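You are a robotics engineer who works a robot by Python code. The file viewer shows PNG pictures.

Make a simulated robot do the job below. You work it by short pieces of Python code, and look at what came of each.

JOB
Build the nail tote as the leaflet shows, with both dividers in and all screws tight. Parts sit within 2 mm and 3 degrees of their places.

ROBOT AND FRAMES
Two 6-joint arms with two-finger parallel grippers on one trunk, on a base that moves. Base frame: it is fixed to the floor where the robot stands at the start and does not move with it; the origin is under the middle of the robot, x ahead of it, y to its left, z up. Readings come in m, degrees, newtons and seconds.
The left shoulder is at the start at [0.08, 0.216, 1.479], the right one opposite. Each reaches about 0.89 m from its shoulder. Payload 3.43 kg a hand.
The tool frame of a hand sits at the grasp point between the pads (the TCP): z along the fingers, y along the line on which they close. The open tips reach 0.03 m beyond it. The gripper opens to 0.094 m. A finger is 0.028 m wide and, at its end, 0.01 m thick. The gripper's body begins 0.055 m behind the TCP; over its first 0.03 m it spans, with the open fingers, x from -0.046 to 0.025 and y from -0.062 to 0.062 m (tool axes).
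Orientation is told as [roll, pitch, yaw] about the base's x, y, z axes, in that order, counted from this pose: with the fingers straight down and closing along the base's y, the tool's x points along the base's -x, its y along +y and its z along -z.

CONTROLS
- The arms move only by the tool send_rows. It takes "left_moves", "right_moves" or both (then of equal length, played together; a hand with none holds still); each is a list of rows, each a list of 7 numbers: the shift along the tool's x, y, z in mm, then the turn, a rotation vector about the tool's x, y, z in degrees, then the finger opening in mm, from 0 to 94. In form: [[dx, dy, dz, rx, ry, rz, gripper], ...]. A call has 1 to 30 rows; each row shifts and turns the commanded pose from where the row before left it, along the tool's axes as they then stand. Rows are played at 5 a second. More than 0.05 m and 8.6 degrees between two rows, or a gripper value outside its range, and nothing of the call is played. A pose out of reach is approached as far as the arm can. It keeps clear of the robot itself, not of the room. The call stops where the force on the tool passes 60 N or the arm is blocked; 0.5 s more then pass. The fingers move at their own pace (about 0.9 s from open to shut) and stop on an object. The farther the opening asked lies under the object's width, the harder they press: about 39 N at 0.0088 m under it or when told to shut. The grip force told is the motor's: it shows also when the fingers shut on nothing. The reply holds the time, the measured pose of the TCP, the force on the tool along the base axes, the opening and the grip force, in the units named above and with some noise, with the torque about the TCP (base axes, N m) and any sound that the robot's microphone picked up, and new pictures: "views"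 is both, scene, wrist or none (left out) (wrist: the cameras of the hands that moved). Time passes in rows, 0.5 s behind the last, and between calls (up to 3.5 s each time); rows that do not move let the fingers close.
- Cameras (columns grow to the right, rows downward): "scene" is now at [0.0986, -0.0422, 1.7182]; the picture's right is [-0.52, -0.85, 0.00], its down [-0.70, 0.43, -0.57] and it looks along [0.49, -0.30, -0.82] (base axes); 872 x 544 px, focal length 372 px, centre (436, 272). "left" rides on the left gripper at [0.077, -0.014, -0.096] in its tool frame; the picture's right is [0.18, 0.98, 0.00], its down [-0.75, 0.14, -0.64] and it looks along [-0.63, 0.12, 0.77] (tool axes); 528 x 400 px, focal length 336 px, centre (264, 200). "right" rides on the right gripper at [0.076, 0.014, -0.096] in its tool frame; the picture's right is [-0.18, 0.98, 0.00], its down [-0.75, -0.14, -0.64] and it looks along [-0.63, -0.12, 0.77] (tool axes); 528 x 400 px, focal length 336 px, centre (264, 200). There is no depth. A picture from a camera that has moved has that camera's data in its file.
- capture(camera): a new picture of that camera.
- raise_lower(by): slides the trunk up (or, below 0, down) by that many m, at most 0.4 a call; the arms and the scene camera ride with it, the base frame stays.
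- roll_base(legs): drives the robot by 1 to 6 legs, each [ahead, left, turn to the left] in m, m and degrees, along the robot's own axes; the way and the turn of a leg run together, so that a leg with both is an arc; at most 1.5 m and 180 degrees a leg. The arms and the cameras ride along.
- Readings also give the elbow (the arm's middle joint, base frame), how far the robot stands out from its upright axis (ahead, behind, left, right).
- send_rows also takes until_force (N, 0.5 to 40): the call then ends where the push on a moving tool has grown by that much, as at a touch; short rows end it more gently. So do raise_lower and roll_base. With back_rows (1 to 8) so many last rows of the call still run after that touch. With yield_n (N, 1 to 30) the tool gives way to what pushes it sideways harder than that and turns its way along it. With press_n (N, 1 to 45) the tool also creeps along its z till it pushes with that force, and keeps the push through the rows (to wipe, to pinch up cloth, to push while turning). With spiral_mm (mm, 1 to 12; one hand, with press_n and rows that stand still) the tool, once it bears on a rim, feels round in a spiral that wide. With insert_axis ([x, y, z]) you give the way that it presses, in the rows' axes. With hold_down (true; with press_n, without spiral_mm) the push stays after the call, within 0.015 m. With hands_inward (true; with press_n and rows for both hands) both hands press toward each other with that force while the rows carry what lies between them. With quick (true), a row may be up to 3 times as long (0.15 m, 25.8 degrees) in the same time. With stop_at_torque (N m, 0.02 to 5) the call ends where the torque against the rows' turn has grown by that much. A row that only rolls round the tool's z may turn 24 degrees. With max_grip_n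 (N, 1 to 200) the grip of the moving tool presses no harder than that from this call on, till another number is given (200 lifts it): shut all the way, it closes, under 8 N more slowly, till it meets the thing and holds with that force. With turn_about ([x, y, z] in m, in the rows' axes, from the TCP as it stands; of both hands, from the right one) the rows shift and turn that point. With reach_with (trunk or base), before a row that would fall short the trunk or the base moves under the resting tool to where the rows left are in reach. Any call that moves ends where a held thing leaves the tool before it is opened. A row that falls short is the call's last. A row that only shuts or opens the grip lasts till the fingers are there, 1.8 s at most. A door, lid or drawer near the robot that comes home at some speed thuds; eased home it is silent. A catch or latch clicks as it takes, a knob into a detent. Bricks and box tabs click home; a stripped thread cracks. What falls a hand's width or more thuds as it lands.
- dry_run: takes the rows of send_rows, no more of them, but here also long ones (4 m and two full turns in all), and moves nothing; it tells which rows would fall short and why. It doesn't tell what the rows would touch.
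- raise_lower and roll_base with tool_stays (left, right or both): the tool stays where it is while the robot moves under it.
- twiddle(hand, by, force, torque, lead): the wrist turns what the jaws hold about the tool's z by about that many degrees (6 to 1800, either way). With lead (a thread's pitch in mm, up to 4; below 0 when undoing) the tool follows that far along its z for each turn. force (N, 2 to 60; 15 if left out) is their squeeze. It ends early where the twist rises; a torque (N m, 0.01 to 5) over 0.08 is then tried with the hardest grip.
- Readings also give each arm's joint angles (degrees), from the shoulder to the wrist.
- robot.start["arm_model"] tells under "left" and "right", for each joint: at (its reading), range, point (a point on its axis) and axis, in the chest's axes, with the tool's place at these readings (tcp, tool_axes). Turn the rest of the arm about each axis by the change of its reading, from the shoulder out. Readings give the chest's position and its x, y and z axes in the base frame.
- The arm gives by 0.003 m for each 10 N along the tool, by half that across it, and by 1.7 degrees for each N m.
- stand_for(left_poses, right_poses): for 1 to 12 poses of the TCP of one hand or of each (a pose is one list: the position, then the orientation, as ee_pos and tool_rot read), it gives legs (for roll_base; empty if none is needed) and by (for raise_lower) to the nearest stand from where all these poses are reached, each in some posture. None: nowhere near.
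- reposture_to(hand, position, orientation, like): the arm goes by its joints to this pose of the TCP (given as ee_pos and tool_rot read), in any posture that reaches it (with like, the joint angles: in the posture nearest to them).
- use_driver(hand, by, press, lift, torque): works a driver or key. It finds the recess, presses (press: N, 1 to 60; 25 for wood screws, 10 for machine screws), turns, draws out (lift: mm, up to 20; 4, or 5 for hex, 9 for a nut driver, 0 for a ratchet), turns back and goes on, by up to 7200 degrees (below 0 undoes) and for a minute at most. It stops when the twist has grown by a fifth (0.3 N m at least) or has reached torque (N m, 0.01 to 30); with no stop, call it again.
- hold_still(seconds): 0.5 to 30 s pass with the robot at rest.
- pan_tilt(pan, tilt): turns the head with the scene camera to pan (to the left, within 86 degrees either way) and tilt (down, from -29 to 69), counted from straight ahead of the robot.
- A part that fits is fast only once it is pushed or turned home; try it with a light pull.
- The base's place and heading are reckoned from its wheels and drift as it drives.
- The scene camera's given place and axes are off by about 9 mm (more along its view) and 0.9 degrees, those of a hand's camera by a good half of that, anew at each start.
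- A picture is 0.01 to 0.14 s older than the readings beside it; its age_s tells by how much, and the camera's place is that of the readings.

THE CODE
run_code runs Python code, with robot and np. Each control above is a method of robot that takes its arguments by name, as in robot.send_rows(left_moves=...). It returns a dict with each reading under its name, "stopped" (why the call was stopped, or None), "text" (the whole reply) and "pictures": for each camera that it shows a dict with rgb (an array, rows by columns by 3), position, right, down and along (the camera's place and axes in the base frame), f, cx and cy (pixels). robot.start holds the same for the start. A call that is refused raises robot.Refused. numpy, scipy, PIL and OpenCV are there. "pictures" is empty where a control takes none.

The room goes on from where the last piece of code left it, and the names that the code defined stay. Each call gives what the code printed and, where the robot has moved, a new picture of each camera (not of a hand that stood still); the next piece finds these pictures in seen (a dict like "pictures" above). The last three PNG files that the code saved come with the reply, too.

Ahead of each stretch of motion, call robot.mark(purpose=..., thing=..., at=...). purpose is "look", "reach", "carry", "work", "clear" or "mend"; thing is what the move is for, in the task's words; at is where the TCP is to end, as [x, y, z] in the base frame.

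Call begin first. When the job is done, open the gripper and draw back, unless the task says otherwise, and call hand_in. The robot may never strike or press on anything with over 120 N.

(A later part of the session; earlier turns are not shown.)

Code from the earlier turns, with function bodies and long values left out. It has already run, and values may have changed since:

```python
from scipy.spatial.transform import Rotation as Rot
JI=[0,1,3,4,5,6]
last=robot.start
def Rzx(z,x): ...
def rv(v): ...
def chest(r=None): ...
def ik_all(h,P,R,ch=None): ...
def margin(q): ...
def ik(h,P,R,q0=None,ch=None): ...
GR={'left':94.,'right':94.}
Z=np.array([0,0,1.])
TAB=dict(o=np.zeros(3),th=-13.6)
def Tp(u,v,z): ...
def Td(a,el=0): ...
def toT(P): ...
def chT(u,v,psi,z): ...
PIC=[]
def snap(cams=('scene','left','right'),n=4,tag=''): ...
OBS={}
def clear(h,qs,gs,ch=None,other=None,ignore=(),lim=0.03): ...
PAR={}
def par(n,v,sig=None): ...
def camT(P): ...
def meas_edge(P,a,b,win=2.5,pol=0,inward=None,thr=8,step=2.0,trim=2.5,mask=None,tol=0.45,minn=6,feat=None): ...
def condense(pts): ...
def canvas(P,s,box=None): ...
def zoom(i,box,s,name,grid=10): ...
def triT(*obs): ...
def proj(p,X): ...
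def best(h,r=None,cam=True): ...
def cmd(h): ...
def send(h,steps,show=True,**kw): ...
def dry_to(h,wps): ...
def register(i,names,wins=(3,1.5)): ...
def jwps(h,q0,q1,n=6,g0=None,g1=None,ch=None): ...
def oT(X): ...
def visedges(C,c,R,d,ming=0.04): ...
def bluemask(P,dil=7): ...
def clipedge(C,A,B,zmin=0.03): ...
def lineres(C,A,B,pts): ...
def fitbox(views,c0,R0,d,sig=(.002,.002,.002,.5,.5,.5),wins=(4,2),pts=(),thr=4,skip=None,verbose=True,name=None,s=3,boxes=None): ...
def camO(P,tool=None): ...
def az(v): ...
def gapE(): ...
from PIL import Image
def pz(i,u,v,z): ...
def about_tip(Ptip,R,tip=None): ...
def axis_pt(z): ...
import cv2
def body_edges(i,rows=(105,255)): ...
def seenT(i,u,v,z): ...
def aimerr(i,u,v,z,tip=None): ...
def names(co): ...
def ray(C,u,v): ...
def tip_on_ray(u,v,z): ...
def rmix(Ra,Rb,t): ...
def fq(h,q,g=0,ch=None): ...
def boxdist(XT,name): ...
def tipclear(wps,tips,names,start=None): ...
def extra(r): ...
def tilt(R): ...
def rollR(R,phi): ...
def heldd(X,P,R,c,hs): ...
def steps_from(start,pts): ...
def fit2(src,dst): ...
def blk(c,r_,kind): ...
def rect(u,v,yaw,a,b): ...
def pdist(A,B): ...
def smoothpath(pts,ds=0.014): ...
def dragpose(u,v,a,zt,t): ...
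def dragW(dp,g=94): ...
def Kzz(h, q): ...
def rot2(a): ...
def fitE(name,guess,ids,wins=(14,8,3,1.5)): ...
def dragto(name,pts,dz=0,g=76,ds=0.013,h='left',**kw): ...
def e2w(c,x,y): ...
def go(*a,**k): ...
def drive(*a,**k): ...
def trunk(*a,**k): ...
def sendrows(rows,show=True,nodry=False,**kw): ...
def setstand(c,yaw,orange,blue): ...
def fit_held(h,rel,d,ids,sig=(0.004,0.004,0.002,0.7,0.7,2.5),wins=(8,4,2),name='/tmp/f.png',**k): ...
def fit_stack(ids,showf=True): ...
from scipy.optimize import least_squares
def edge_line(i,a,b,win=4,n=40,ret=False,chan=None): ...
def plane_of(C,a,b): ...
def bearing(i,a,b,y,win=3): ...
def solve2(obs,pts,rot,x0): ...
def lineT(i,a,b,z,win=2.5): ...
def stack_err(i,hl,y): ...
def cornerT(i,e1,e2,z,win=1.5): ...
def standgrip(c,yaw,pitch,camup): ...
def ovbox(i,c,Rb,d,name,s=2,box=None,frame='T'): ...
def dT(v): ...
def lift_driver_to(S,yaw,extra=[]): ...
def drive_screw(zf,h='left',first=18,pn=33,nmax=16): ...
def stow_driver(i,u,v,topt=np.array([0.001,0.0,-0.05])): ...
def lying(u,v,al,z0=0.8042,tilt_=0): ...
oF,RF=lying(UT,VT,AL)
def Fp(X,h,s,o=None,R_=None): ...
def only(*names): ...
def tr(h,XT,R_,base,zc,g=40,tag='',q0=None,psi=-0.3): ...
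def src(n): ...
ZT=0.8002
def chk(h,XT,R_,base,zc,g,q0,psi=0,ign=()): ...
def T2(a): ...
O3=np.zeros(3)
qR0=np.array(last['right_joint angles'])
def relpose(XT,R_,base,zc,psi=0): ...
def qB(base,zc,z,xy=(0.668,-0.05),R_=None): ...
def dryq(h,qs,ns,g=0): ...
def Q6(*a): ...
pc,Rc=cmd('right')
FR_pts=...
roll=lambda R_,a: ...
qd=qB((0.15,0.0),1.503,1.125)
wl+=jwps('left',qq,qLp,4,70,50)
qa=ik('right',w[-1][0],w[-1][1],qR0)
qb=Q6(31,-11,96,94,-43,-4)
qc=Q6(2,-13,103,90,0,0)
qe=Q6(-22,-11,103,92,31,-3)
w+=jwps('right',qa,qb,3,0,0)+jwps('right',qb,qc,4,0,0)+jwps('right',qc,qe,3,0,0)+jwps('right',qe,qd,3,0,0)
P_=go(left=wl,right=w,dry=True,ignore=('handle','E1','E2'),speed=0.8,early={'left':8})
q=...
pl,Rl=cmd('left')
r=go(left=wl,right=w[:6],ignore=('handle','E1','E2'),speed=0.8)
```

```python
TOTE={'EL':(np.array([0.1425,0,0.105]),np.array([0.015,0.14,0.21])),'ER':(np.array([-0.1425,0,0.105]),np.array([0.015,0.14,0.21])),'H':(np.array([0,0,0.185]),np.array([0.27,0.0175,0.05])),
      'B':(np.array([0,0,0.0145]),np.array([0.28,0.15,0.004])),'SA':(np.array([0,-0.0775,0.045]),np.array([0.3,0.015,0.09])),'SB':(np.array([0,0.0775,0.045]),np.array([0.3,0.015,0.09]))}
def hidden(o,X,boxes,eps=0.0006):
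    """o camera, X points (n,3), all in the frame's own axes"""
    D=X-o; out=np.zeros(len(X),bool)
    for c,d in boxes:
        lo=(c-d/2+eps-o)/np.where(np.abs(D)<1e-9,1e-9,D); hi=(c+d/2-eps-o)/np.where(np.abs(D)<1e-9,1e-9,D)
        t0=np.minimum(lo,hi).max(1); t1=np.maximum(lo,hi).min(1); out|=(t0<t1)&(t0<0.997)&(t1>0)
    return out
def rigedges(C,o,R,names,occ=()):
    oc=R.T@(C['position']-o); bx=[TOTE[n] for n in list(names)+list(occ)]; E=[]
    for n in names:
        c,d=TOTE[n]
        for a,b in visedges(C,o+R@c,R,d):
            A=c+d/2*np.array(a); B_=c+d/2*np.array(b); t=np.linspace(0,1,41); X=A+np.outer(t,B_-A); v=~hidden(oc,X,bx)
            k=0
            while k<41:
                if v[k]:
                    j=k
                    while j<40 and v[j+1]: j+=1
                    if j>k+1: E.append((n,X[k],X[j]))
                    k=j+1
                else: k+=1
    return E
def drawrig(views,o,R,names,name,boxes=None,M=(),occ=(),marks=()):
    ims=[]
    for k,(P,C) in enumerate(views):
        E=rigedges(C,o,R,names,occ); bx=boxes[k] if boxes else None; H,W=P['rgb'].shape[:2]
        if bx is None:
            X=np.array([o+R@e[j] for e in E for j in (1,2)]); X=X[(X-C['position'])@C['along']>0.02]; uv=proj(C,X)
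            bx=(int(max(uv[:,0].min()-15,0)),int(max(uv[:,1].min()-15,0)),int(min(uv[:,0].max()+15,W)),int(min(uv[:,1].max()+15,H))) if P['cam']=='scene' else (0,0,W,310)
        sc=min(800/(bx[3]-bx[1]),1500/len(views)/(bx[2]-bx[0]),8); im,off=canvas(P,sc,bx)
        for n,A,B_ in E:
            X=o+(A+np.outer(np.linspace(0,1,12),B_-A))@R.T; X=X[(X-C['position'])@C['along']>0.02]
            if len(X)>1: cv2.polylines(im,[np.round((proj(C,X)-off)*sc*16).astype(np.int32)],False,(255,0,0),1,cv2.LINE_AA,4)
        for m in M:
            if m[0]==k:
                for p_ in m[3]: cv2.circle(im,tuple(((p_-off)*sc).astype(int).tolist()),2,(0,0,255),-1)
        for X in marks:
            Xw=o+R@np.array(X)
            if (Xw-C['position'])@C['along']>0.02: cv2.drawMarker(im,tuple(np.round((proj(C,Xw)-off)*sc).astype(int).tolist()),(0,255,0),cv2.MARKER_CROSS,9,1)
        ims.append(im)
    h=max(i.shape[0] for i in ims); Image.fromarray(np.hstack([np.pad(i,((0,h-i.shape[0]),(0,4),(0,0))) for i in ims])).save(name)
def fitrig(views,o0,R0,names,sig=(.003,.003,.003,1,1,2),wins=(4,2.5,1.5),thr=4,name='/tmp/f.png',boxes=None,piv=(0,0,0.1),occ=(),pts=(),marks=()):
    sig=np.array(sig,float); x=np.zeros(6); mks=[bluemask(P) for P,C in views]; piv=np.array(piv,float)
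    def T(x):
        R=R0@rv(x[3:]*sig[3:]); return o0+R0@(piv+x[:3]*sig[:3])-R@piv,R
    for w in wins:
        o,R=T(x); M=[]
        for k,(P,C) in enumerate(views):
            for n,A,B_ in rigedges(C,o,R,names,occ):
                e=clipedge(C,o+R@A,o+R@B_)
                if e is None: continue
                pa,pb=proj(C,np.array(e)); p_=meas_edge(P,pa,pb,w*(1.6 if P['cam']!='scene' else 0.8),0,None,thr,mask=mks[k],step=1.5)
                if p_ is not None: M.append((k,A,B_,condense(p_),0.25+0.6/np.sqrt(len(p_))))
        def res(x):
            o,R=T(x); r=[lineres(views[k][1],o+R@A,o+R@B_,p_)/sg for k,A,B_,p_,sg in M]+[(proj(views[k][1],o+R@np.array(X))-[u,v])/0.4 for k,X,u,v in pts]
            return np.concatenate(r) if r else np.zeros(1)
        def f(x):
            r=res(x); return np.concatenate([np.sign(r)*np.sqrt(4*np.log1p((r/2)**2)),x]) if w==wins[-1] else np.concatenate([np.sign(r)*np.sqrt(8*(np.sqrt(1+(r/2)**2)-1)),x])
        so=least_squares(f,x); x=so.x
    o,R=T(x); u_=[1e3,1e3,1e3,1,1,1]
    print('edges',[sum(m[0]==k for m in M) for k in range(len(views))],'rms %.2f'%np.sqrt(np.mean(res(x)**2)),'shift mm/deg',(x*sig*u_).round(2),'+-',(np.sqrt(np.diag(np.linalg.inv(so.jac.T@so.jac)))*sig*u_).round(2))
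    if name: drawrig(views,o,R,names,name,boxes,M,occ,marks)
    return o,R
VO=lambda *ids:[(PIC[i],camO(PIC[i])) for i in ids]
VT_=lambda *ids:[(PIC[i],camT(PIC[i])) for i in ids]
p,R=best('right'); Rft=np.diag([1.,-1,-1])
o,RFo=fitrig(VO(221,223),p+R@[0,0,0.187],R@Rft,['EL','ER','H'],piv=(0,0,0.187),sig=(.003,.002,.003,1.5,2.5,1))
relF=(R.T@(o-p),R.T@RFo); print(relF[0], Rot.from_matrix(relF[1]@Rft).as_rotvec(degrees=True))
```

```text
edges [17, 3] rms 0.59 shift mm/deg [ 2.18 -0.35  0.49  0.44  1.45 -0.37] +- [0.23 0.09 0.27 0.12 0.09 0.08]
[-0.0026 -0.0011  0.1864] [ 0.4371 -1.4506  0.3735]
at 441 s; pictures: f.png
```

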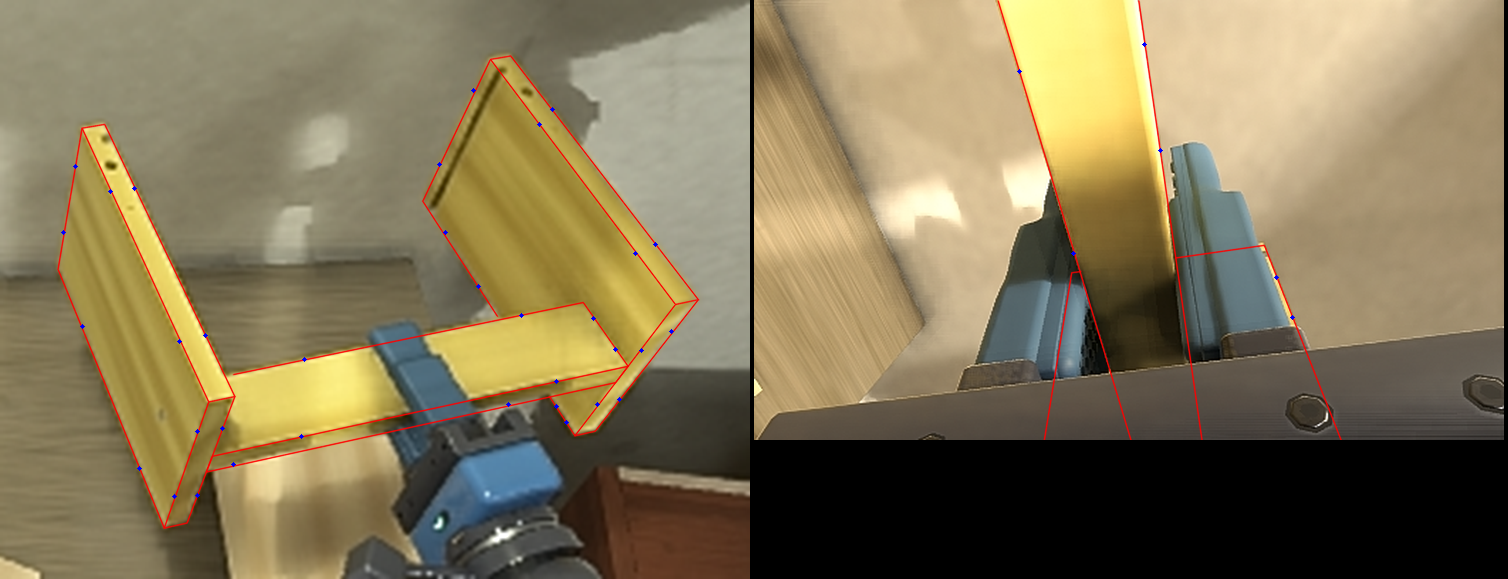

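```python
for uv in [(147,402),(120,455),(60,440),(0,412),(150,360),(100,480)]:
    print(uv,seenT(221,*uv,0.0).round(2))
zoom(221,(0,250,300,544),3,'/tmp/a.png',True)
wr=w[6:]
go(right=wr,dry=True,ignore=('handle','E1','E2'),speed=0.7)
```

```text
(147, 402) [0.97 1.2  0.  ]
(120, 455) [0.74 1.23 0.  ]
(60, 440) [0.82 1.53 0.  ]
(0, 412) [0.97 1.88 0.  ]
(150, 360) [1.18 1.27 0.  ]
(100, 480) [0.64 1.27 0.  ]
right rows 10 min margin 43.8 max step 14.1 end [-42.  -5.   0.  99.  93.  57.  -5.]
every row is in reach
at 441 s; pictures: scene, a.png
```

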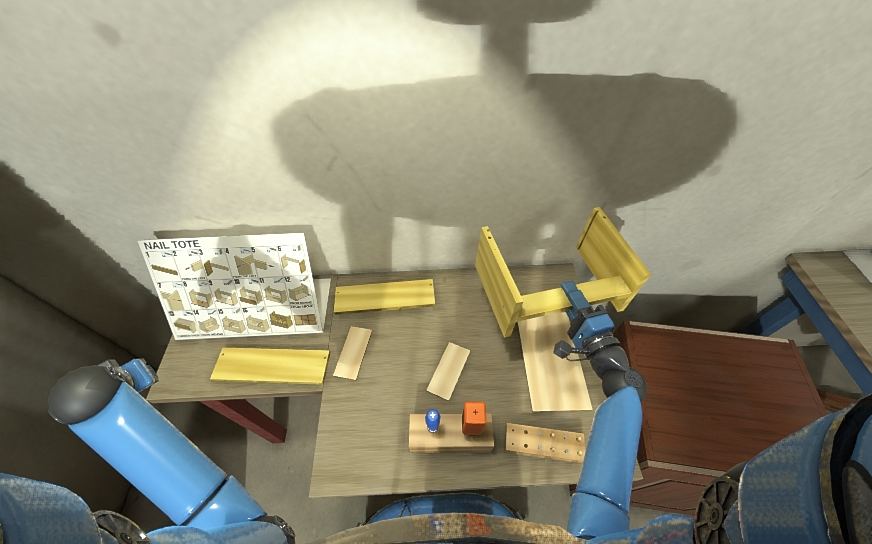

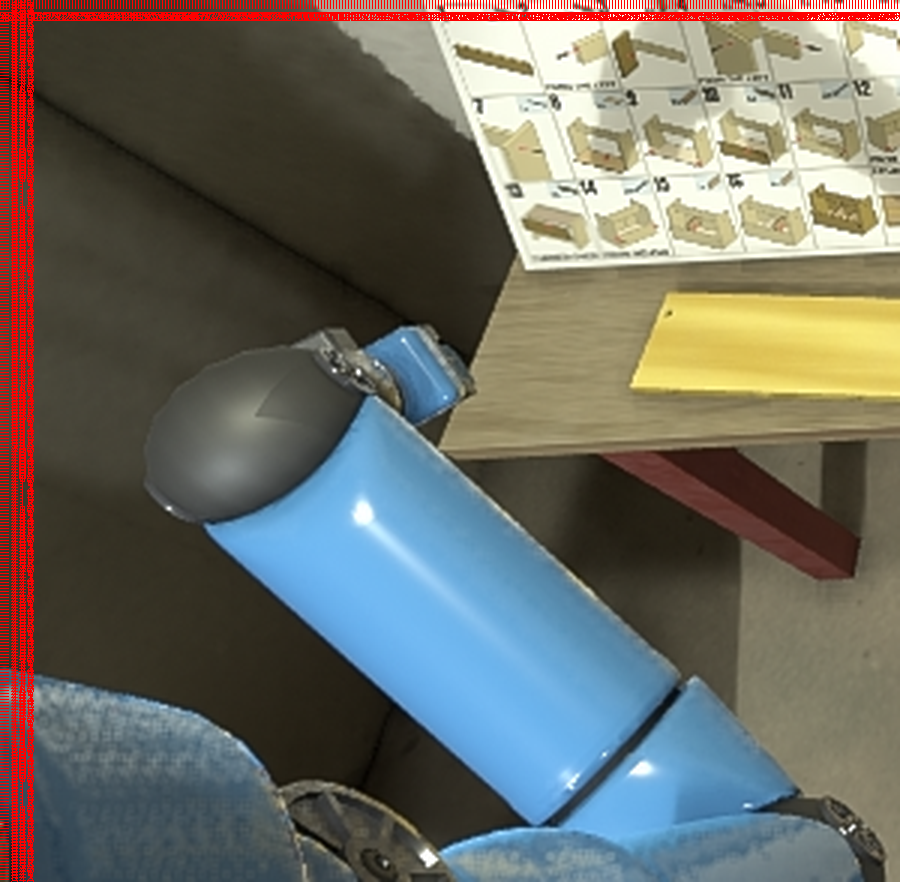

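```python
for z in (0.5,0.75,0.9): print(z,[seenT(205,*uv,z).round(2) for uv in [(0,463),(110,480),(220,500)]])
print(toT(np.zeros(3)), [k for k in last.keys()])
print(extra(last), {k:last[k] for k in last if k.startswith(('stands','robot'))})
robot.mark(purpose='carry',thing='frame (handle with both ends)',at=list(map(float,wr[-1][0])))
r=go(right=wr,ignore=('handle','E1','E2'),speed=0.7)
print(r['right_joint angles'])
```

```text
0.5 [array([0.51, 1.08, 0.5 ]), array([0.43, 0.71, 0.5 ]), array([0.36, 0.36, 0.5 ])]
0.75 [array([0.45, 0.81, 0.75]), array([0.39, 0.51, 0.75]), array([0.33, 0.23, 0.75])]
0.9 [array([0.41, 0.65, 0.9 ]), array([0.36, 0.39, 0.9 ]), array([0.31, 0.16, 0.9 ])]
[ 0.0008 -0.0022  0.    ] ['stopped', 'text', 't', 'left_ee_pos', 'left_tool_rot', 'left_force', 'left_wrist_torque', 'left_grip_width', 'left_grip_force', 'left_joint angles', 'left_elbow', 'right_ee_pos', 'right_tool_rot', 'right_force', 'right_wrist_torque', 'right_grip_width', 'right_grip_force', 'right_joint angles', 'right_elbow', "left joints allow a turn about the tool's z of", "right joints allow a turn about the tool's z of", 'trunk travel left (down, up)', 'robot x, y, heading', 'stands out', 'chest position', 'chest axes', 'head pan, tilt', 'stops so far', 'pictures']
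{'stopped': None, 't': 440.8, 'stops so far': '2, the hardest at 89 N'} {'robot x, y, heading': [0.1883, -0.2063, -13.4], 'stands out': [0.553, 0.378, 0.595, 0.411]}
right rows 10 min margin 43.8 max step 14.1 end [-42.  -5.   0.  99.  93.  57.  -5.]
t 443.3 stopped: None
  left [0.6834, 0.241, 1.1005] [7.2, -34.2, 22.4] F [-0.5, -0.2, 0.6]  T [-0.02, 0.01, -0.02] w 0.0498 gf 0.1
  right [0.6756, -0.3738, 1.1254] [89.8, 0.2, -118.2] F [1.0, 0.6, -4.8]  T [0.14, 0.33, -0.03] w 0.0222 gf 38.8
  > stops so far: 2, the hardest at 89 N
   right T [ 0.7453 -0.207   1.1253] err mm [-2.2  0.2  0.4] deg 0.38
[-42.4, -5.6, 0.0, 100.0, 93.1, 57.3, -5.2]
at 443 s; pictures: scene, right
```

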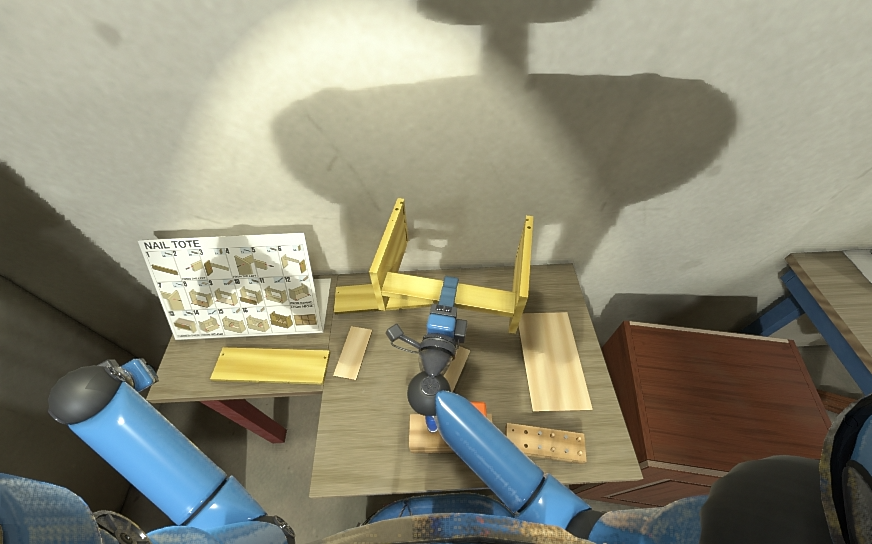

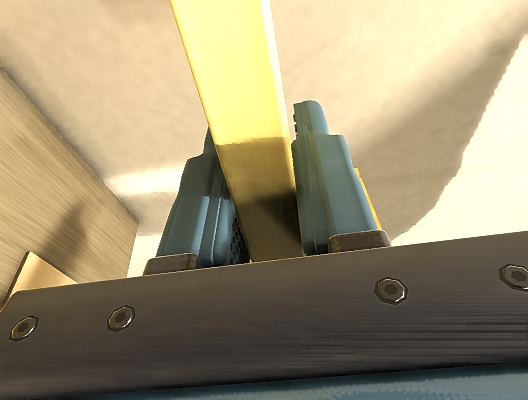

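```python
L_=[(P['id'],P['stand'],P['read']['head pan, tilt'],round(P['read']['t'])) for P in PIC if P['cam']=='scene']
print(L_[:25])
Image.fromarray(np.asarray(robot.start['pictures']['scene']['rgb']).astype(np.uint8)).save('/tmp/a.png')
ids=[l[0] for l in L_]
Image.fromarray(np.vstack([np.asarray(PIC[i]['rgb']) for i in (ids[0],ids[2])]).astype(np.uint8)).save('/tmp/b.png')
```

```text
[(0, 0, [-31.6, 55.2], 0), (4, 0, [-31.6, 55.2], 2), (5, 0, [-31.6, 55.2], 6), (8, 1, [21.9, 56.0], 10), (11, 2, [21.9, 56.0], 12), (14, 2, [21.9, 56.0], 14), (17, 2, [21.9, 56.0], 17), (19, 2, [21.9, 56.0], 17), (21, 2, [21.9, 56.0], 17), (24, 2, [21.9, 56.0], 19), (27, 2, [21.9, 56.0], 22), (29, 2, [21.9, 56.0], 25), (31, 2, [21.9, 56.0], 29), (34, 2, [21.9, 56.0], 33), (37, 2, [21.9, 56.0], 38), (40, 3, [-4.0, 54.0], 44), (43, 3, [-4.0, 54.0], 47), (46, 3, [-4.0, 54.0], 50), (50, 3, [-4.0, 54.0], 56), (57, 3, [-4.0, 54.0], 80), (59, 3, [-4.0, 54.0], 89), (62, 3, [-4.0, 54.0], 93), (64, 3, [-4.0, 54.0], 96), (66, 3, [-4.0, 54.0], 99), (68, 3, [-4.0, 54.0], 103)]
at 443 s; pictures: a.png, b.png
```

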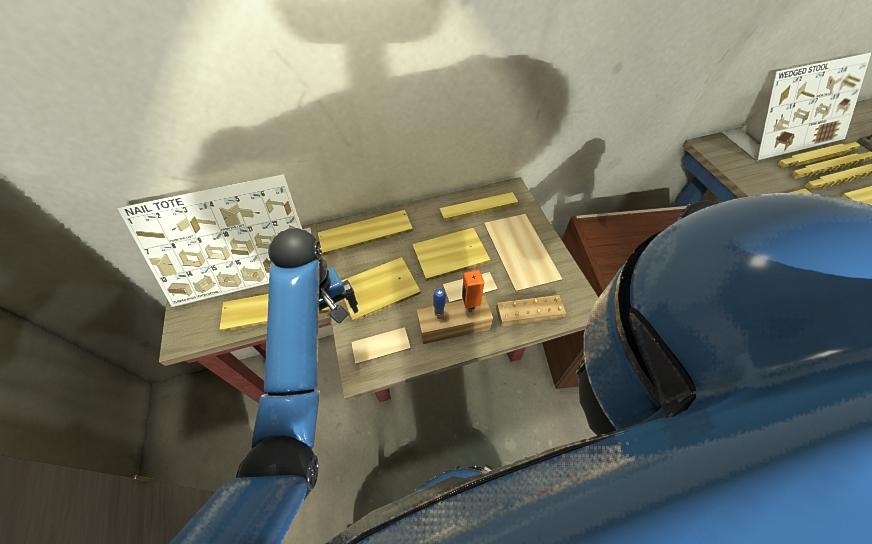

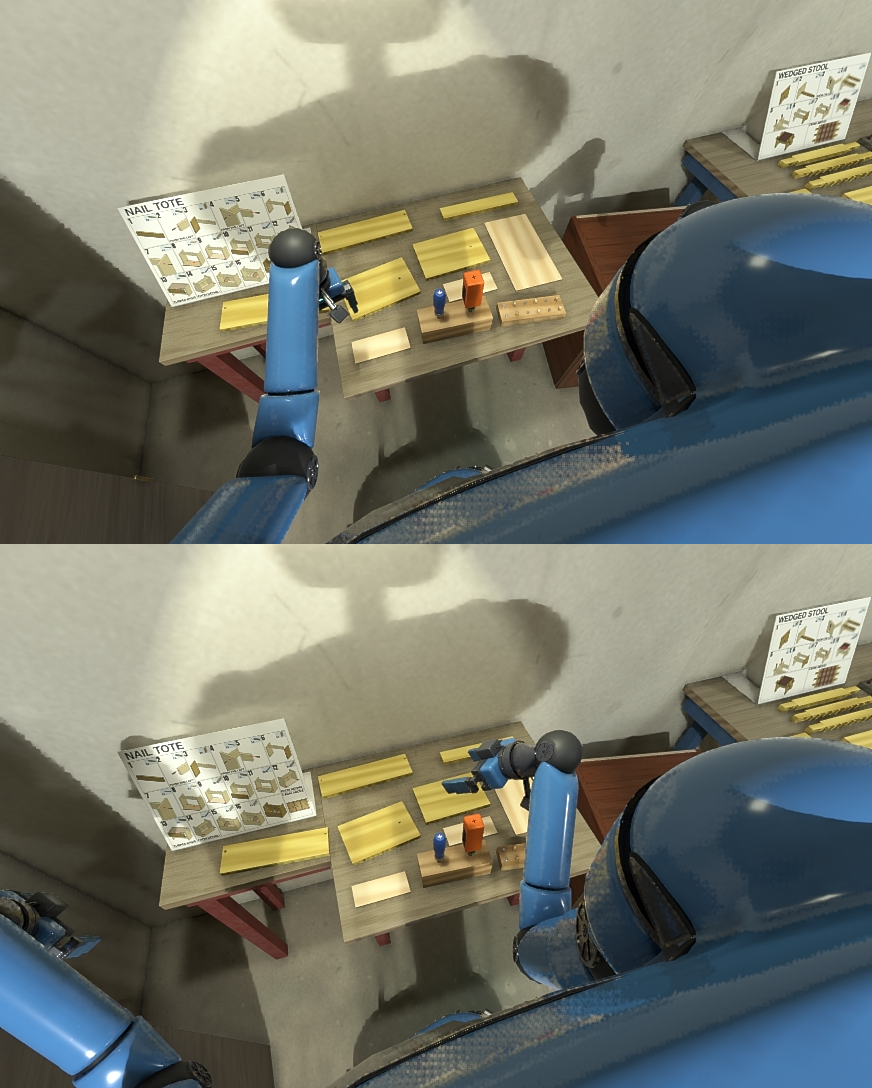

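```python
print(seenT(5,270,501,0.0),seenT(5,273,540,0.0),seenT(205,221,500,0.0),seenT(205,221,520,0.0))
print(triT([(0,141,478),(205,64,472)]) if True else None)
```

```text
[0.4096 0.6126 0.    ] [0.275  0.6095 0.    ] [0.4137 0.6095 0.    ] [0.3439 0.5912 0.    ]
Traceback (most recent call last):
  File "code231", line 2, in <module>
    print(triT([(0,141,478),(205,64,472)]) if True else None)
          ~~~~^^^^^^^^^^^^^^^^^^^^^^^^^^^^
  File "code23", line 3, in triT
    X,e=tri(*[(camT(PIC[i]),u,v) for i,u,v in obs]);return X.round(4),np.round(np.array(e)*1000,1)
                                     ^^^^^
ValueError: not enough values to unpack (expected 3, got 2)
at 443 s; pictures: none, as the robot has not moved
```

```python
OBS['door']=([0.0,0.66,1.0],[0.42,0.055,1.0],0)
for n in ('handle','E1','E2'): OBS.pop(n,None)
for zc in (1.503,1.43):
    print(clear('left',[np.array(last['left_joint angles'])],[50],chT(0.15,0,0,zc),lim=0.15))
for t in np.linspace(0,1,5):
    print(clear('right',[np.array(last['right_joint angles'])],[22],chT(0.23-0.08*t,-0.156*(1-t),0,1.503),lim=0.06))
robot.mark(purpose='carry',thing='frame (handle with both ends)',at=list(map(float,Tp(0.668,-0.05,0.8742))))
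r=drive(0.15,0.0,0)
S=snap(('scene',)); register(S['scene']['id'],['S1','S2','B'])
print('base',toT(last['chest position']), 'R',toT(best('right')[0]))
```

```text
{'door': (0.056, 'body', 0)}
{'door': (0.056, 'body', 0)}
{'orange': (0.057, 'fore', 0)}
{}
{}
{}
{}
t 445.7 stopped: None
  left [0.6424, 0.4211, 1.1007] [7.0, -34.2, 22.3] F [-0.2, -0.3, -0.3]  T [0.01, 0.0, 0.0] w 0.0498 gf 0.1
  right [0.6321, -0.1975, 1.1258] [89.8, 0.2, -118.4] F [0.9, -0.4, -6.0]  T [0.17, 0.31, 0.02] w 0.0222 gf 39.4
  > stops so far: 2, the hardest at 89 N
base [0.1477 0.0067 1.5024] -0.043357659787854885
pics {'scene': 224}
rms 0.28
st10 [ 0.0018 -0.0046 -0.0327] +- [0.0002 0.0006 0.0371]
base [0.1487 0.0043 1.5024] R [ 0.6625 -0.0477  1.1249]
at 446 s; pictures: scene, right, left
```

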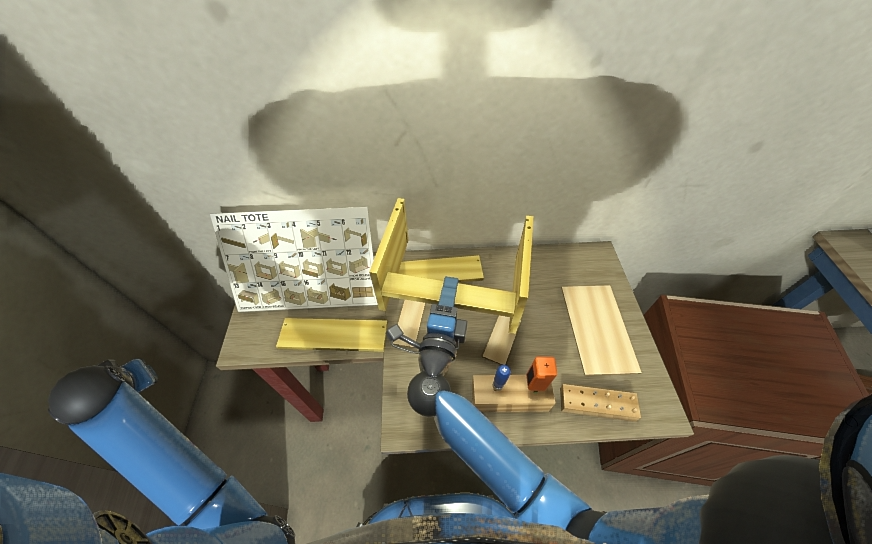

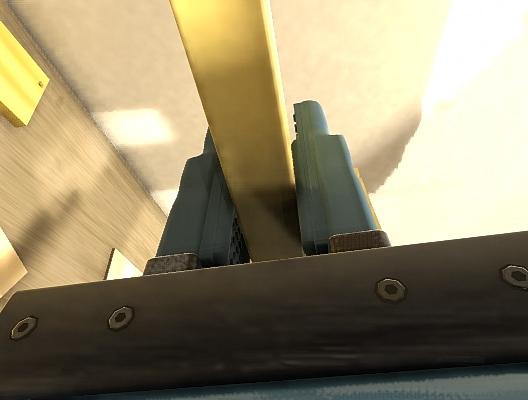

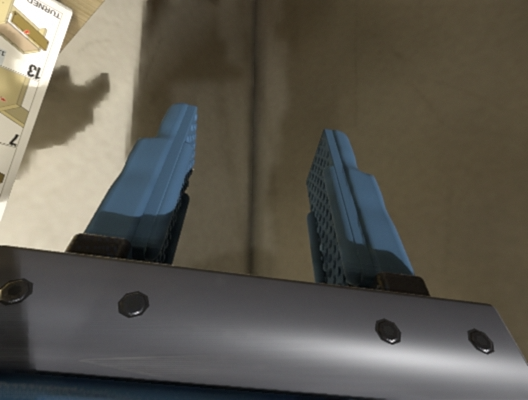

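```python
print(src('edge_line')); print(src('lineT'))
P=PIC[224]
pts=meas_edge(P,np.array([616,253.]),np.array([640,310.]),4,0,None,4); pts2=meas_edge(P,np.array([650,335.]),np.array([688,426.]),4,0,None,4)
for p_ in (pts,pts2):
    if p_ is not None: print([seenT(224,*x,ZT).round(4) for x in condense(p_)])
print(PAR['B'],fitE('Btmp',PAR['B'],[224],wins=(3,1.5)))
def Rpinch(azm,cam):  # closing axis upright; cam=+1 camera to the tool's left
    return Rzx(Td(azm),Td(azm+90*cam))
for base in [(0.22,-0.30),(0.22,-0.40),(0.24,-0.5)]:
  for zc in (1.36,1.30,1.24):
    for azm in (45,60,75):
        out=[]
        ch=chT(base[0],base[1],0,zc)
        tcp=np.array([0.70,-0.67,ZT+0.002])
        for cam in (1,-1):
            sols=[s if isinstance(s,np.ndarray) else s[0] for s in ik_all('right',Tp(*tcp),Rpinch(azm,cam),ch)]
            out+=[(cam,s.round(0)[JI].astype(int).tolist(),round(margin(s))) for s in sols if margin(s)>3]
        print(base,zc,azm,out)
```

```text
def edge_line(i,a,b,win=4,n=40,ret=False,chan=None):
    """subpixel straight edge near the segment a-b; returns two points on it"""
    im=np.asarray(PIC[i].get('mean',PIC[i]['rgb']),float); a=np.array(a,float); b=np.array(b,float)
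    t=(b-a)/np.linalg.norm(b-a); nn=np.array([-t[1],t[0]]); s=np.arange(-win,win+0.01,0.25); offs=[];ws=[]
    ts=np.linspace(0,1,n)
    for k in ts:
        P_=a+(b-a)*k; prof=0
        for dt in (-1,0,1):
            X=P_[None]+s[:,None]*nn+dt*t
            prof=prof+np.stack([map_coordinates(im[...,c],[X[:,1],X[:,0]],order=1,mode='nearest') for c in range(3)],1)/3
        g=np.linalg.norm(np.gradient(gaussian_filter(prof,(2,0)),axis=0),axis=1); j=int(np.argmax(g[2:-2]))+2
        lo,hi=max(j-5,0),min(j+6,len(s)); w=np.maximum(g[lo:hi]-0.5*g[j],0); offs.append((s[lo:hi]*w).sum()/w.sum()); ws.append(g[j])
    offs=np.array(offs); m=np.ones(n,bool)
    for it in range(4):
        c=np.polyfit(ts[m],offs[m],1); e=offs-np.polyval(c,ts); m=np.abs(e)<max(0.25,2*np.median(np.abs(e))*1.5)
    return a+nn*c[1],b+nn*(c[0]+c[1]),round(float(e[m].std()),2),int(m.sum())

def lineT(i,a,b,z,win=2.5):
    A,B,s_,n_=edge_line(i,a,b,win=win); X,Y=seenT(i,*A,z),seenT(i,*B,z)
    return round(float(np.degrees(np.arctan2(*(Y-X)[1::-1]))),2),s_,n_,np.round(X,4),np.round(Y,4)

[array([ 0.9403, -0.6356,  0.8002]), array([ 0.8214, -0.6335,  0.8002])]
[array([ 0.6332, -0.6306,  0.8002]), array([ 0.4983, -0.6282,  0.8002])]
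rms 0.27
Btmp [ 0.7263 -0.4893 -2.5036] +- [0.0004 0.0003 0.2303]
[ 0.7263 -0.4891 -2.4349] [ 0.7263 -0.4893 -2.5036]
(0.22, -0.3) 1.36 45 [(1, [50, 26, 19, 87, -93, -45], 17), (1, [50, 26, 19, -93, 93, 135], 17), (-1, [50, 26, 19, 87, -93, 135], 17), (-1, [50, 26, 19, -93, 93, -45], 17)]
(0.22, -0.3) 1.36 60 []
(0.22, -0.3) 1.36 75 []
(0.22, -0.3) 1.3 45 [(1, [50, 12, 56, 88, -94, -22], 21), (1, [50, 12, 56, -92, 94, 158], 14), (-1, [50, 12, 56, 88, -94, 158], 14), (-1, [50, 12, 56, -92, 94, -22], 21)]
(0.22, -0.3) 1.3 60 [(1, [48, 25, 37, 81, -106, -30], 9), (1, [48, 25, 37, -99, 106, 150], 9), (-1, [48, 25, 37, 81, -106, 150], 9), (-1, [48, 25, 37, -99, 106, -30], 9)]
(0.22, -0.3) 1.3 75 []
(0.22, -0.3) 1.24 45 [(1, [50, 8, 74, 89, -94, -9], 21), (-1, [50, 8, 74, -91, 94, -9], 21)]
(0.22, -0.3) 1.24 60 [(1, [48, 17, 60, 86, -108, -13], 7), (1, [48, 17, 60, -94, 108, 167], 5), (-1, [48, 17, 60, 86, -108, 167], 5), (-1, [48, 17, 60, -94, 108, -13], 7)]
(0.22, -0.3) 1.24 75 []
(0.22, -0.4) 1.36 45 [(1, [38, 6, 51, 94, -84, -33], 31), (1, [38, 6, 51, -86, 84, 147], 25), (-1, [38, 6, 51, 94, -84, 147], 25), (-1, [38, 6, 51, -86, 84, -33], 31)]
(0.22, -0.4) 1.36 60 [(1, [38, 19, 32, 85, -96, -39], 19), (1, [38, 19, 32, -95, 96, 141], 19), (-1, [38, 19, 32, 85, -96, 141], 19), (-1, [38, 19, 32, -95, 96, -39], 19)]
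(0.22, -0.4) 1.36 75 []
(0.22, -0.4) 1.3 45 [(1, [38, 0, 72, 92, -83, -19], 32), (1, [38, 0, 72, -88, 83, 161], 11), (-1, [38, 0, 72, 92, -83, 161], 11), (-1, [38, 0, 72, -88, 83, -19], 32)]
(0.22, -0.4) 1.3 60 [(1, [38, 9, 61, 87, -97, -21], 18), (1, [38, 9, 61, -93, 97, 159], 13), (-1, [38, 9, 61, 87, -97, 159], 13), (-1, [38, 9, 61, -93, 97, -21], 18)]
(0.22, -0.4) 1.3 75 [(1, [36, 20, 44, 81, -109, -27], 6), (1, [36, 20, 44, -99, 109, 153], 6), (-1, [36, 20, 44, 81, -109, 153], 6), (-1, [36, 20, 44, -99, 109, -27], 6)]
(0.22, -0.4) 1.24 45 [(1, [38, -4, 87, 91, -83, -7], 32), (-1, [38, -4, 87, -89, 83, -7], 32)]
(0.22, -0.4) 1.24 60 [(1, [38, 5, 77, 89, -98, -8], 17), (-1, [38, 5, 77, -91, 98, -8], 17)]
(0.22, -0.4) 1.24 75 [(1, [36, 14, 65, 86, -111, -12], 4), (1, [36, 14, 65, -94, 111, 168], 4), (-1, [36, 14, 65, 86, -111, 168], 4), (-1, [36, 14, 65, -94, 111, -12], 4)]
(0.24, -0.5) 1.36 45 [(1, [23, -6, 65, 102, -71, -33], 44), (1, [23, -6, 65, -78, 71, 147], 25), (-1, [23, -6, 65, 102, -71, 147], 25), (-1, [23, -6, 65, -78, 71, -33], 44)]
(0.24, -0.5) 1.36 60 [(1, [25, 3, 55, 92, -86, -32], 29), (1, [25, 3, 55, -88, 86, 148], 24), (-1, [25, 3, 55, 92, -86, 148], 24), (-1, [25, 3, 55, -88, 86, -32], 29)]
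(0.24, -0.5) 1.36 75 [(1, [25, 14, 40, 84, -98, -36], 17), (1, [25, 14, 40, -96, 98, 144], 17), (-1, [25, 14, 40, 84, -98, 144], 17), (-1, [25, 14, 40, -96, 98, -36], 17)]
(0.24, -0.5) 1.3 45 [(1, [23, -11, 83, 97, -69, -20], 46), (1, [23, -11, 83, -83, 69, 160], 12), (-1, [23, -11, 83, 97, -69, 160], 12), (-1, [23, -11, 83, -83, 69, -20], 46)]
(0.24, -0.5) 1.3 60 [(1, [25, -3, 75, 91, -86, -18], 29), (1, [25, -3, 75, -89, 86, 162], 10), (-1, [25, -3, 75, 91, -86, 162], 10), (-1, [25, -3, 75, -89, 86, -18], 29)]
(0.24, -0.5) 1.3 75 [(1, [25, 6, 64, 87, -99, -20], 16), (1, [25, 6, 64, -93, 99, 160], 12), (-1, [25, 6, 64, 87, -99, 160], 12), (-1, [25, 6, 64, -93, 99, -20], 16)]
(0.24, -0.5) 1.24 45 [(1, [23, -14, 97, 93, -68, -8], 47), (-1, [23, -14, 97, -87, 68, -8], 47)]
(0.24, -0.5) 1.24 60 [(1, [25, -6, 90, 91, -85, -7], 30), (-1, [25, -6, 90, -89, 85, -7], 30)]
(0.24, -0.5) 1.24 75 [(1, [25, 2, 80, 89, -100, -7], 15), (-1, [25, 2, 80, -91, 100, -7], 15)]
at 446 s; pictures: none, as the robot has not moved
```

```python
dsr=PAR['DsR']; dsl=PAR['DsL']
def inF(XT,o=None,R_=None):
    o=oF if o is None else o; R_=RF if R_ is None else R_
    return R_.T@(np.asarray(XT)-o)
for c in (dsr,dsl):
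    print([inF([*(c[:2]+rot2(c[2])@np.array([a,b])),0.8042])[[0,2]].round(4).tolist() for a in (-.075,.075) for b in (-.032,.032)])
RT=rv([0,0,TAB['th']])
def tool_for(oT_,RT_,rel):
    """tool pose (odometry frame) that puts the frame at (oT_,RT_) given in table coordinates"""
    Rw=rv([0,0,TAB['th']])@RT_; R=Rw@rel[1].T; return Tp(*oT_)-R@rel[0],R
Pt,Rt_=tool_for(oF,RF,relF); print(toT(Pt))
for zc in (1.38,1.33):
    dz=1.5024-zc
    W=[(Pt+Z*(dz+0.03),Rt_,0),(Pt+Z*dz,Rt_,0),(Pt+Z*dz-Rt_[:,2]*0.03,Rt_,50),(Pt+Z*(dz+0.012)-Rt_[:,2]*0.062,Rt_,50),(Pt+Z*(dz+0.08)-Rt_[:,2]*0.06,Rt_,50),(Pt+Z*(dz+0.23)+Rt_[:,2]*0.0,Rt_,50)]
    dry_to('right',W)
print(seenT(0,382,400,0),seenT(0,516,360,0))
```

```text
[[-0.1551, 0.1844], [-0.0928, 0.1698], [-0.1894, 0.0384], [-0.1271, 0.0237]]
[[0.0973, 0.1782], [0.1613, 0.1787], [0.0983, 0.0282], [0.1623, 0.0287]]
[ 0.668  -0.0522  0.8739]
every row is in reach
every row is in reach
[0.6597 0.093  0.    ] [ 0.6437 -0.5742  0.    ]
at 446 s; pictures: scene
```

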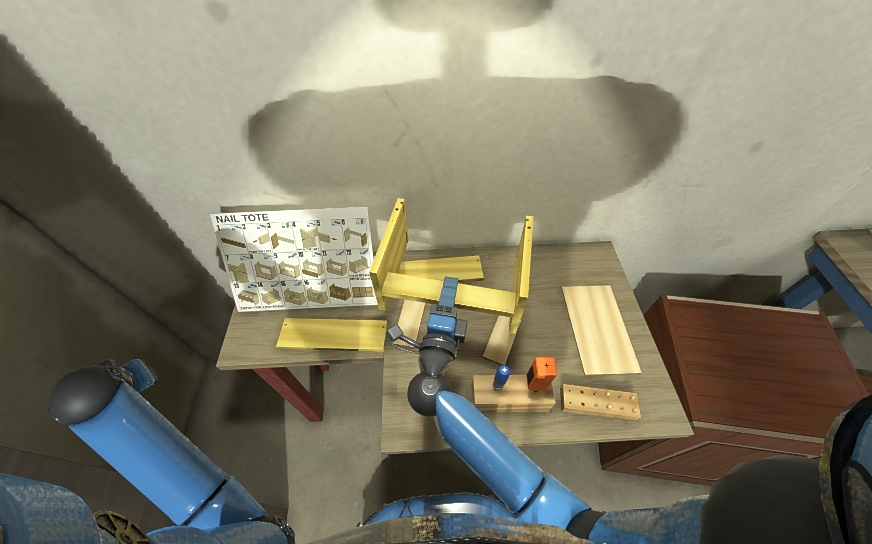

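```python
ch=chT(0.1487,0.0043,0,1.335)
print(clear('right',[np.array(last['right_joint angles'])],[22],ch,lim=0.05),clear('left',[np.array(last['left_joint angles'])],[50],ch,lim=0.05))
p,R=best('right'); print(tipclear([(p-Z*0.168,R,0)],FR_pts,['orange','blue','dblock','leaf','S1','S2'],start=(p,R)))
robot.mark(purpose='carry',thing='frame (handle with both ends)',at=list(map(float,Pt)))
r=trunk(-0.168)
r=go(right=[(Pt+Z*0.035,Rt_,0),(Pt+Z*0.008,Rt_,0)],speed=0.7)
S=snap(('scene','right')); i=S['scene']['id']
register(i,['S1','B'])
p,R=best('right')
o,Rr=fitrig(VT_(i,S['right']['id']),toT(p+R@relF[0]),RT.T@R@relF[1],['EL','ER','H'],piv=(0,0,0.187),sig=(.002,.002,.002,.7,.7,.7))
print(inF(o),Rot.from_matrix(RF.T@Rr).as_rotvec(degrees=True))
```

```text
{'dblock': (0.046, 'body', 0)} {}
(np.float64(0.02568813162204555), 'dblock', array([ 0.602, -0.187,  0.887]))
t 448.3 stopped: None
  left [0.6431, 0.417, 0.9334] [7.2, -34.3, 22.2] F [-0.5, -0.6, 0.5]  T [0.0, -0.03, -0.02] w 0.0498 gf 0.0
  right [0.6329, -0.1986, 0.958] [89.8, 0.3, -118.4] F [1.4, -0.3, -5.0]  T [0.15, 0.33, 0.02] w 0.0222 gf 39.1
  > stops so far: 2, the hardest at 89 N
chest [0.1479 0.0031 1.3353]
right rows 4 min margin 49.7 max step 5.8 end [-41.  -4.   0.  84.  82.  55.  12.]
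  near: {'dblock': (0.022, 'body', 3), 'table': (0.018, 'body', 3)}
t 449.6 stopped: None
  left [0.6427, 0.4172, 0.933] [7.2, -34.2, 22.2] F [0.0, -1.0, -1.1]  T [0.02, -0.03, -0.01] w 0.0498 gf 0.0
  right [0.6379, -0.2035, 0.8818] [90.3, -0.6, -117.1] F [-0.1, 0.0, -4.8]  T [0.12, 0.31, -0.01] w 0.0222 gf 39.1
  > stops so far: 2, the hardest at 89 N
   right T [ 0.6689 -0.0523  0.8815] err mm [ 0.9 -0.3 -0.4] deg 0.30
pics {'scene': 225, 'right': 226}
rms 0.36
st10 [ 0.0019 -0.0044 -0.0406] +- [0.0002 0.0005 0.0338]
edges [16, 4] rms 0.60 shift mm/deg [ 0.62  0.83  0.06  0.35 -0.86  0.08] +- [0.25 0.09 0.34 0.14 0.12 0.09]
[ 0.0039 -0.0055 -0.0009] [ 0.4002 -0.907   0.3693]
at 450 s; pictures: scene, right, left, f.png
```

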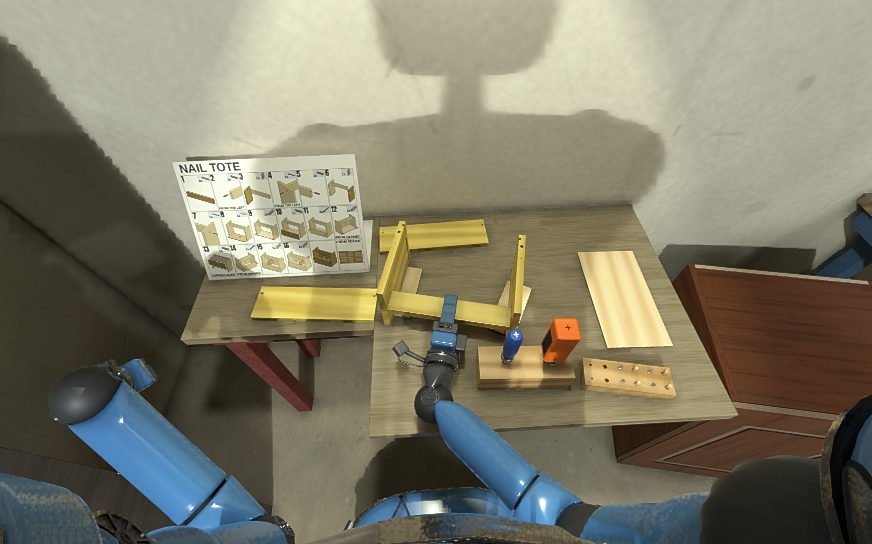

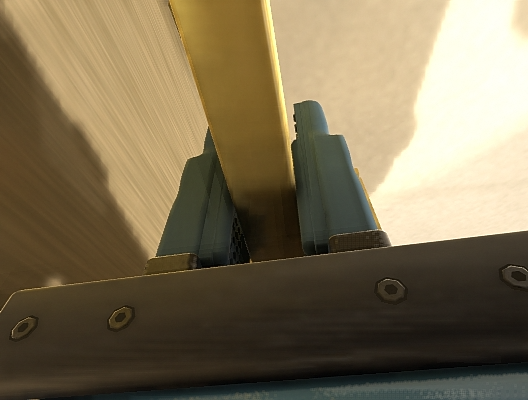

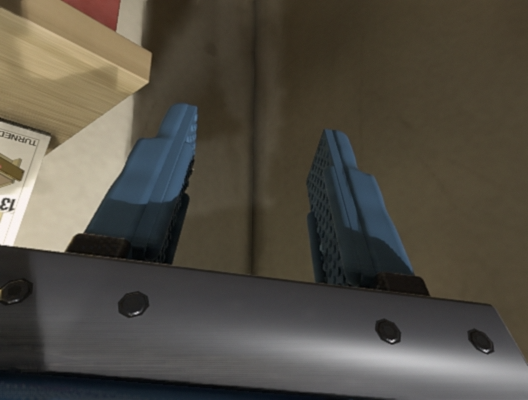

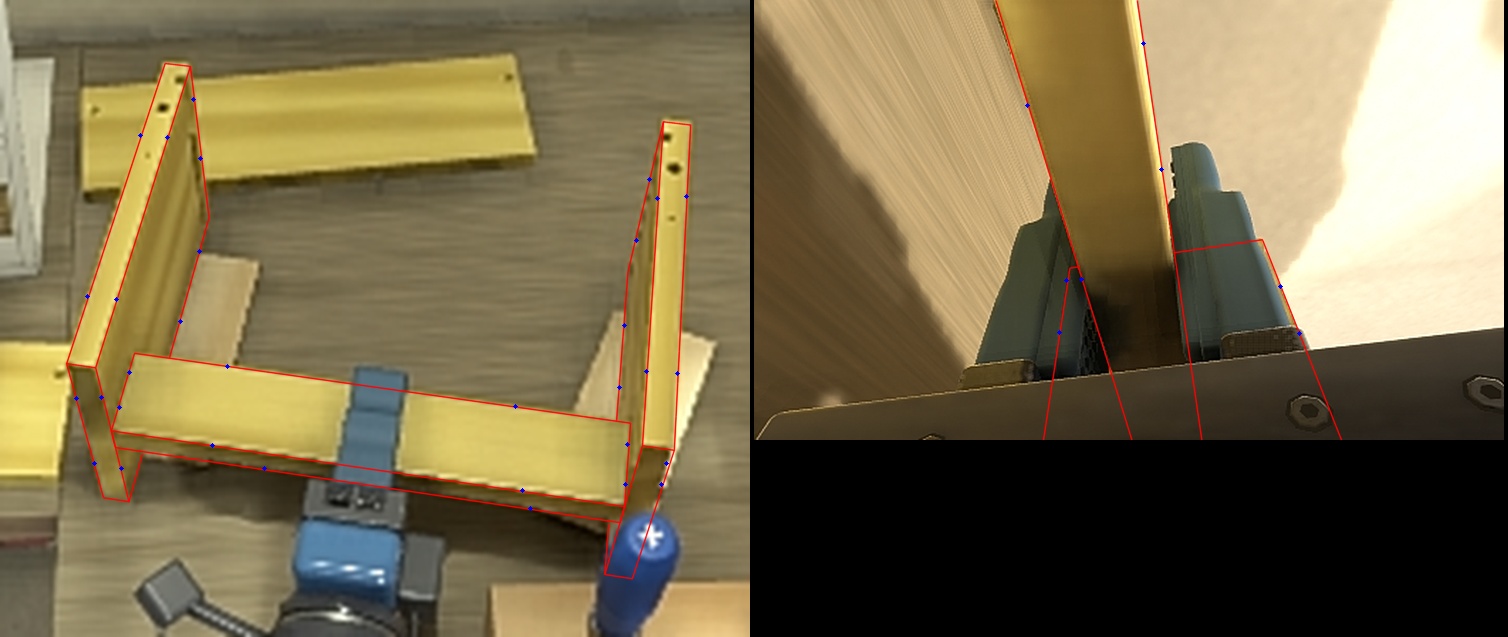

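```python
d=-Td(75)*0.002
r=send('right',[(d-Z*0.004,O3,0),(-Z*0.002,O3,0),(-Z*0.0015,O3,0),(-Z*0.0015,O3,0),(-Z*0.001,O3,0),(-Z*0.001,O3,0),(-Z*0.001,O3,0)],until_force=5)
print(toT(best('right')[0]))
```

```text
t 451.0 stopped: stopped in row 4 (right hand): the force on the tool changed by as much as was asked; the commanded pose now lies on the row's line, as far along as the tool got
  left [0.6422, 0.4174, 0.9341] [7.2, -34.2, 22.2] F [0.1, -0.1, -0.2]  T [0.0, 0.03, -0.01] w 0.0498 gf 0.1
  right [0.6354, -0.2049, 0.8754] [90.7, -0.1, -117.1] F [0.0, -0.3, -1.4]  T [0.34, 0.2, -0.07] w 0.0222 gf 38.4
  > stops so far: 2, the hardest at 89 N
  > stopped in row 4 (right hand): the force on the tool changed by as much as was asked; the commanded pose now lies on the row's line, as far along as the tool got
[ 0.6674 -0.0537  0.8756]
at 451 s; pictures: scene, right
```

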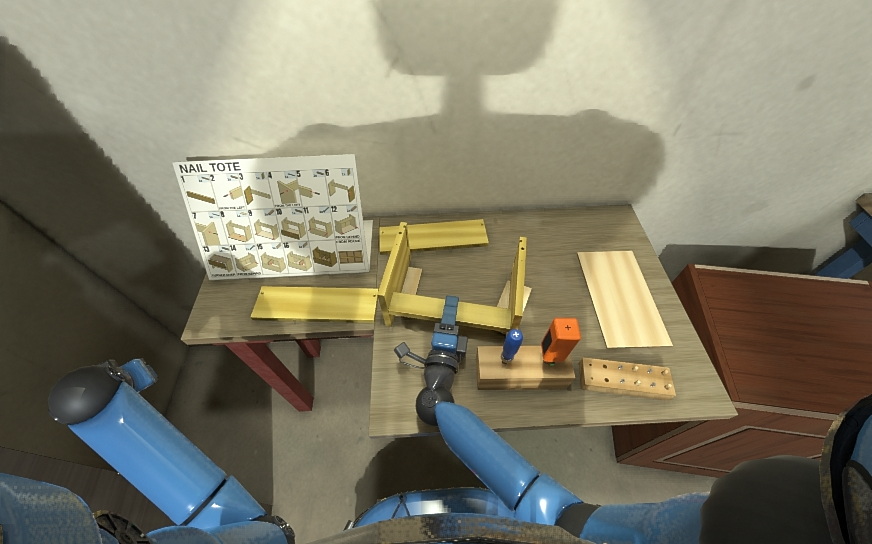

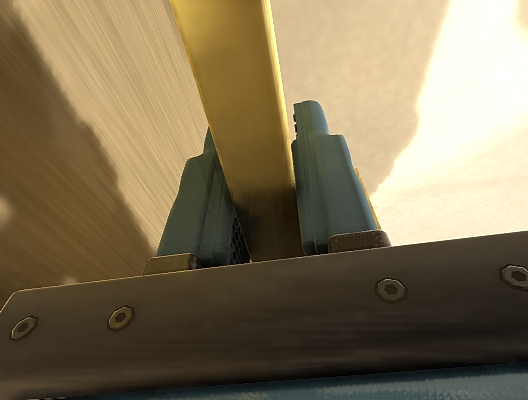

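```python
def setframe(o,R_,names=('EL','ER','H')):
    for k in [k for k in OBS if k.startswith('f_')]: OBS.pop(k)
    yaw=np.degrees(np.arctan2(R_[1,0],R_[0,0]))
    Ry=rv([0,0,yaw])
    for n in names:
        c,d=TOTE[n]; hs=np.abs(Ry.T@R_)@(d/2); OBS['f_'+n]=((o+R_@c).tolist(),hs.tolist(),float(yaw))
setframe(oF,RF)
BS=(0.22,-0.42); zc=1.3353; chB=chT(*BS,0,zc)
def Rpit(azm,pit,cam=1): return Rzx(Td(azm,-pit),Td(azm+90*cam))
qref=Q6(20,5,80,70,-80,-20)
def showp(tag,XT,R_,g,ch=None,q0=None,h='right'):
    ch=ch or chest(); q=ik(h,Tp(*XT),R_,qref if q0 is None else q0,ch)
    print(tag,None if q is None else (q.round(0)[JI],round(margin(q)),clear(h,[q],[g],ch,lim=0.04))); return q
Rd=Rpit(60,55); gd=12
yd=Rd[:,1]*np.sign(-Rd[2,1])   # toward the lower finger
def tcp_from_contact(C_,R_,g): 
    y=R_[:,1]*np.sign(-R_[2,1]); return toT(Tp(*C_)-R_[:,2]*0.029-y*(g/2000+0.008))
c0=np.array([0.726,-0.497,ZT+0.004]); c1=c0+[0,-0.11,0]
showp('drag0',tcp_from_contact(c0,Rd,gd),Rd,gd,chB); showp('drag1',tcp_from_contact(c1,Rd,gd),Rd,gd,chB)
Rp=Rpit(60,0); pin=np.array([0.7215,-0.669,ZT+0.002])
showp('pinch',pin,Rp,30,chB); showp('pre',pin-0.05*np.r_[T2(60),0],Rp,30,chB)
qpre=showp('high',(0.68,-0.49,1.10),Rpit(50,15),gd,chB)
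for t in np.linspace(0,1,9):
    ch=chT(0.149+(BS[0]-0.149)*t,BS[1]*t,0,zc)
    print(round(t,2),clear('right',[qpre],[gd],ch,lim=0.06),clear('left',[np.array(last['left_joint angles'])],[50],ch,lim=0.06))
```

```text
drag0 (array([ -5.,   2., 100.,  28., -81.,  36.]), 34, {'table': (0.004, 'finger', 0)})
drag1 (array([ 12.,   3.,  99.,  33., -90.,  21.]), 25, {'table': (0.004, 'finger', 0)})
pinch (array([ 33.,  15.,  45.,  88., -93., -30.]), 22, {'table': (0.009, 'finger', 0), 'cab': (0.029, 'body', 0)})
pre (array([ 41.,  16.,  43.,  84., -99., -32.]), 16, {'cab': (0.029, 'body', 0)})
high (array([  1.,  -7., 139.,  52., -74.,  52.]), 8, {})
0.0 {'orange': (0.058, 'body', 0)} {'door': (0.055, 'body', 0)}
0.12 {'blue': (0.059, 'body', 0), 'orange': (0.038, 'body', 0)} {}
0.25 {'orange': (0.031, 'body', 0)} {}
0.38 {'orange': (0.036, 'body', 0)} {}
0.5 {} {}
0.62 {} {}
0.75 {} {}
0.88 {} {}
1.0 {} {'f_EL': (0.05, 'finger', 0)}
at 451 s; pictures: none, as the robot has not moved
```

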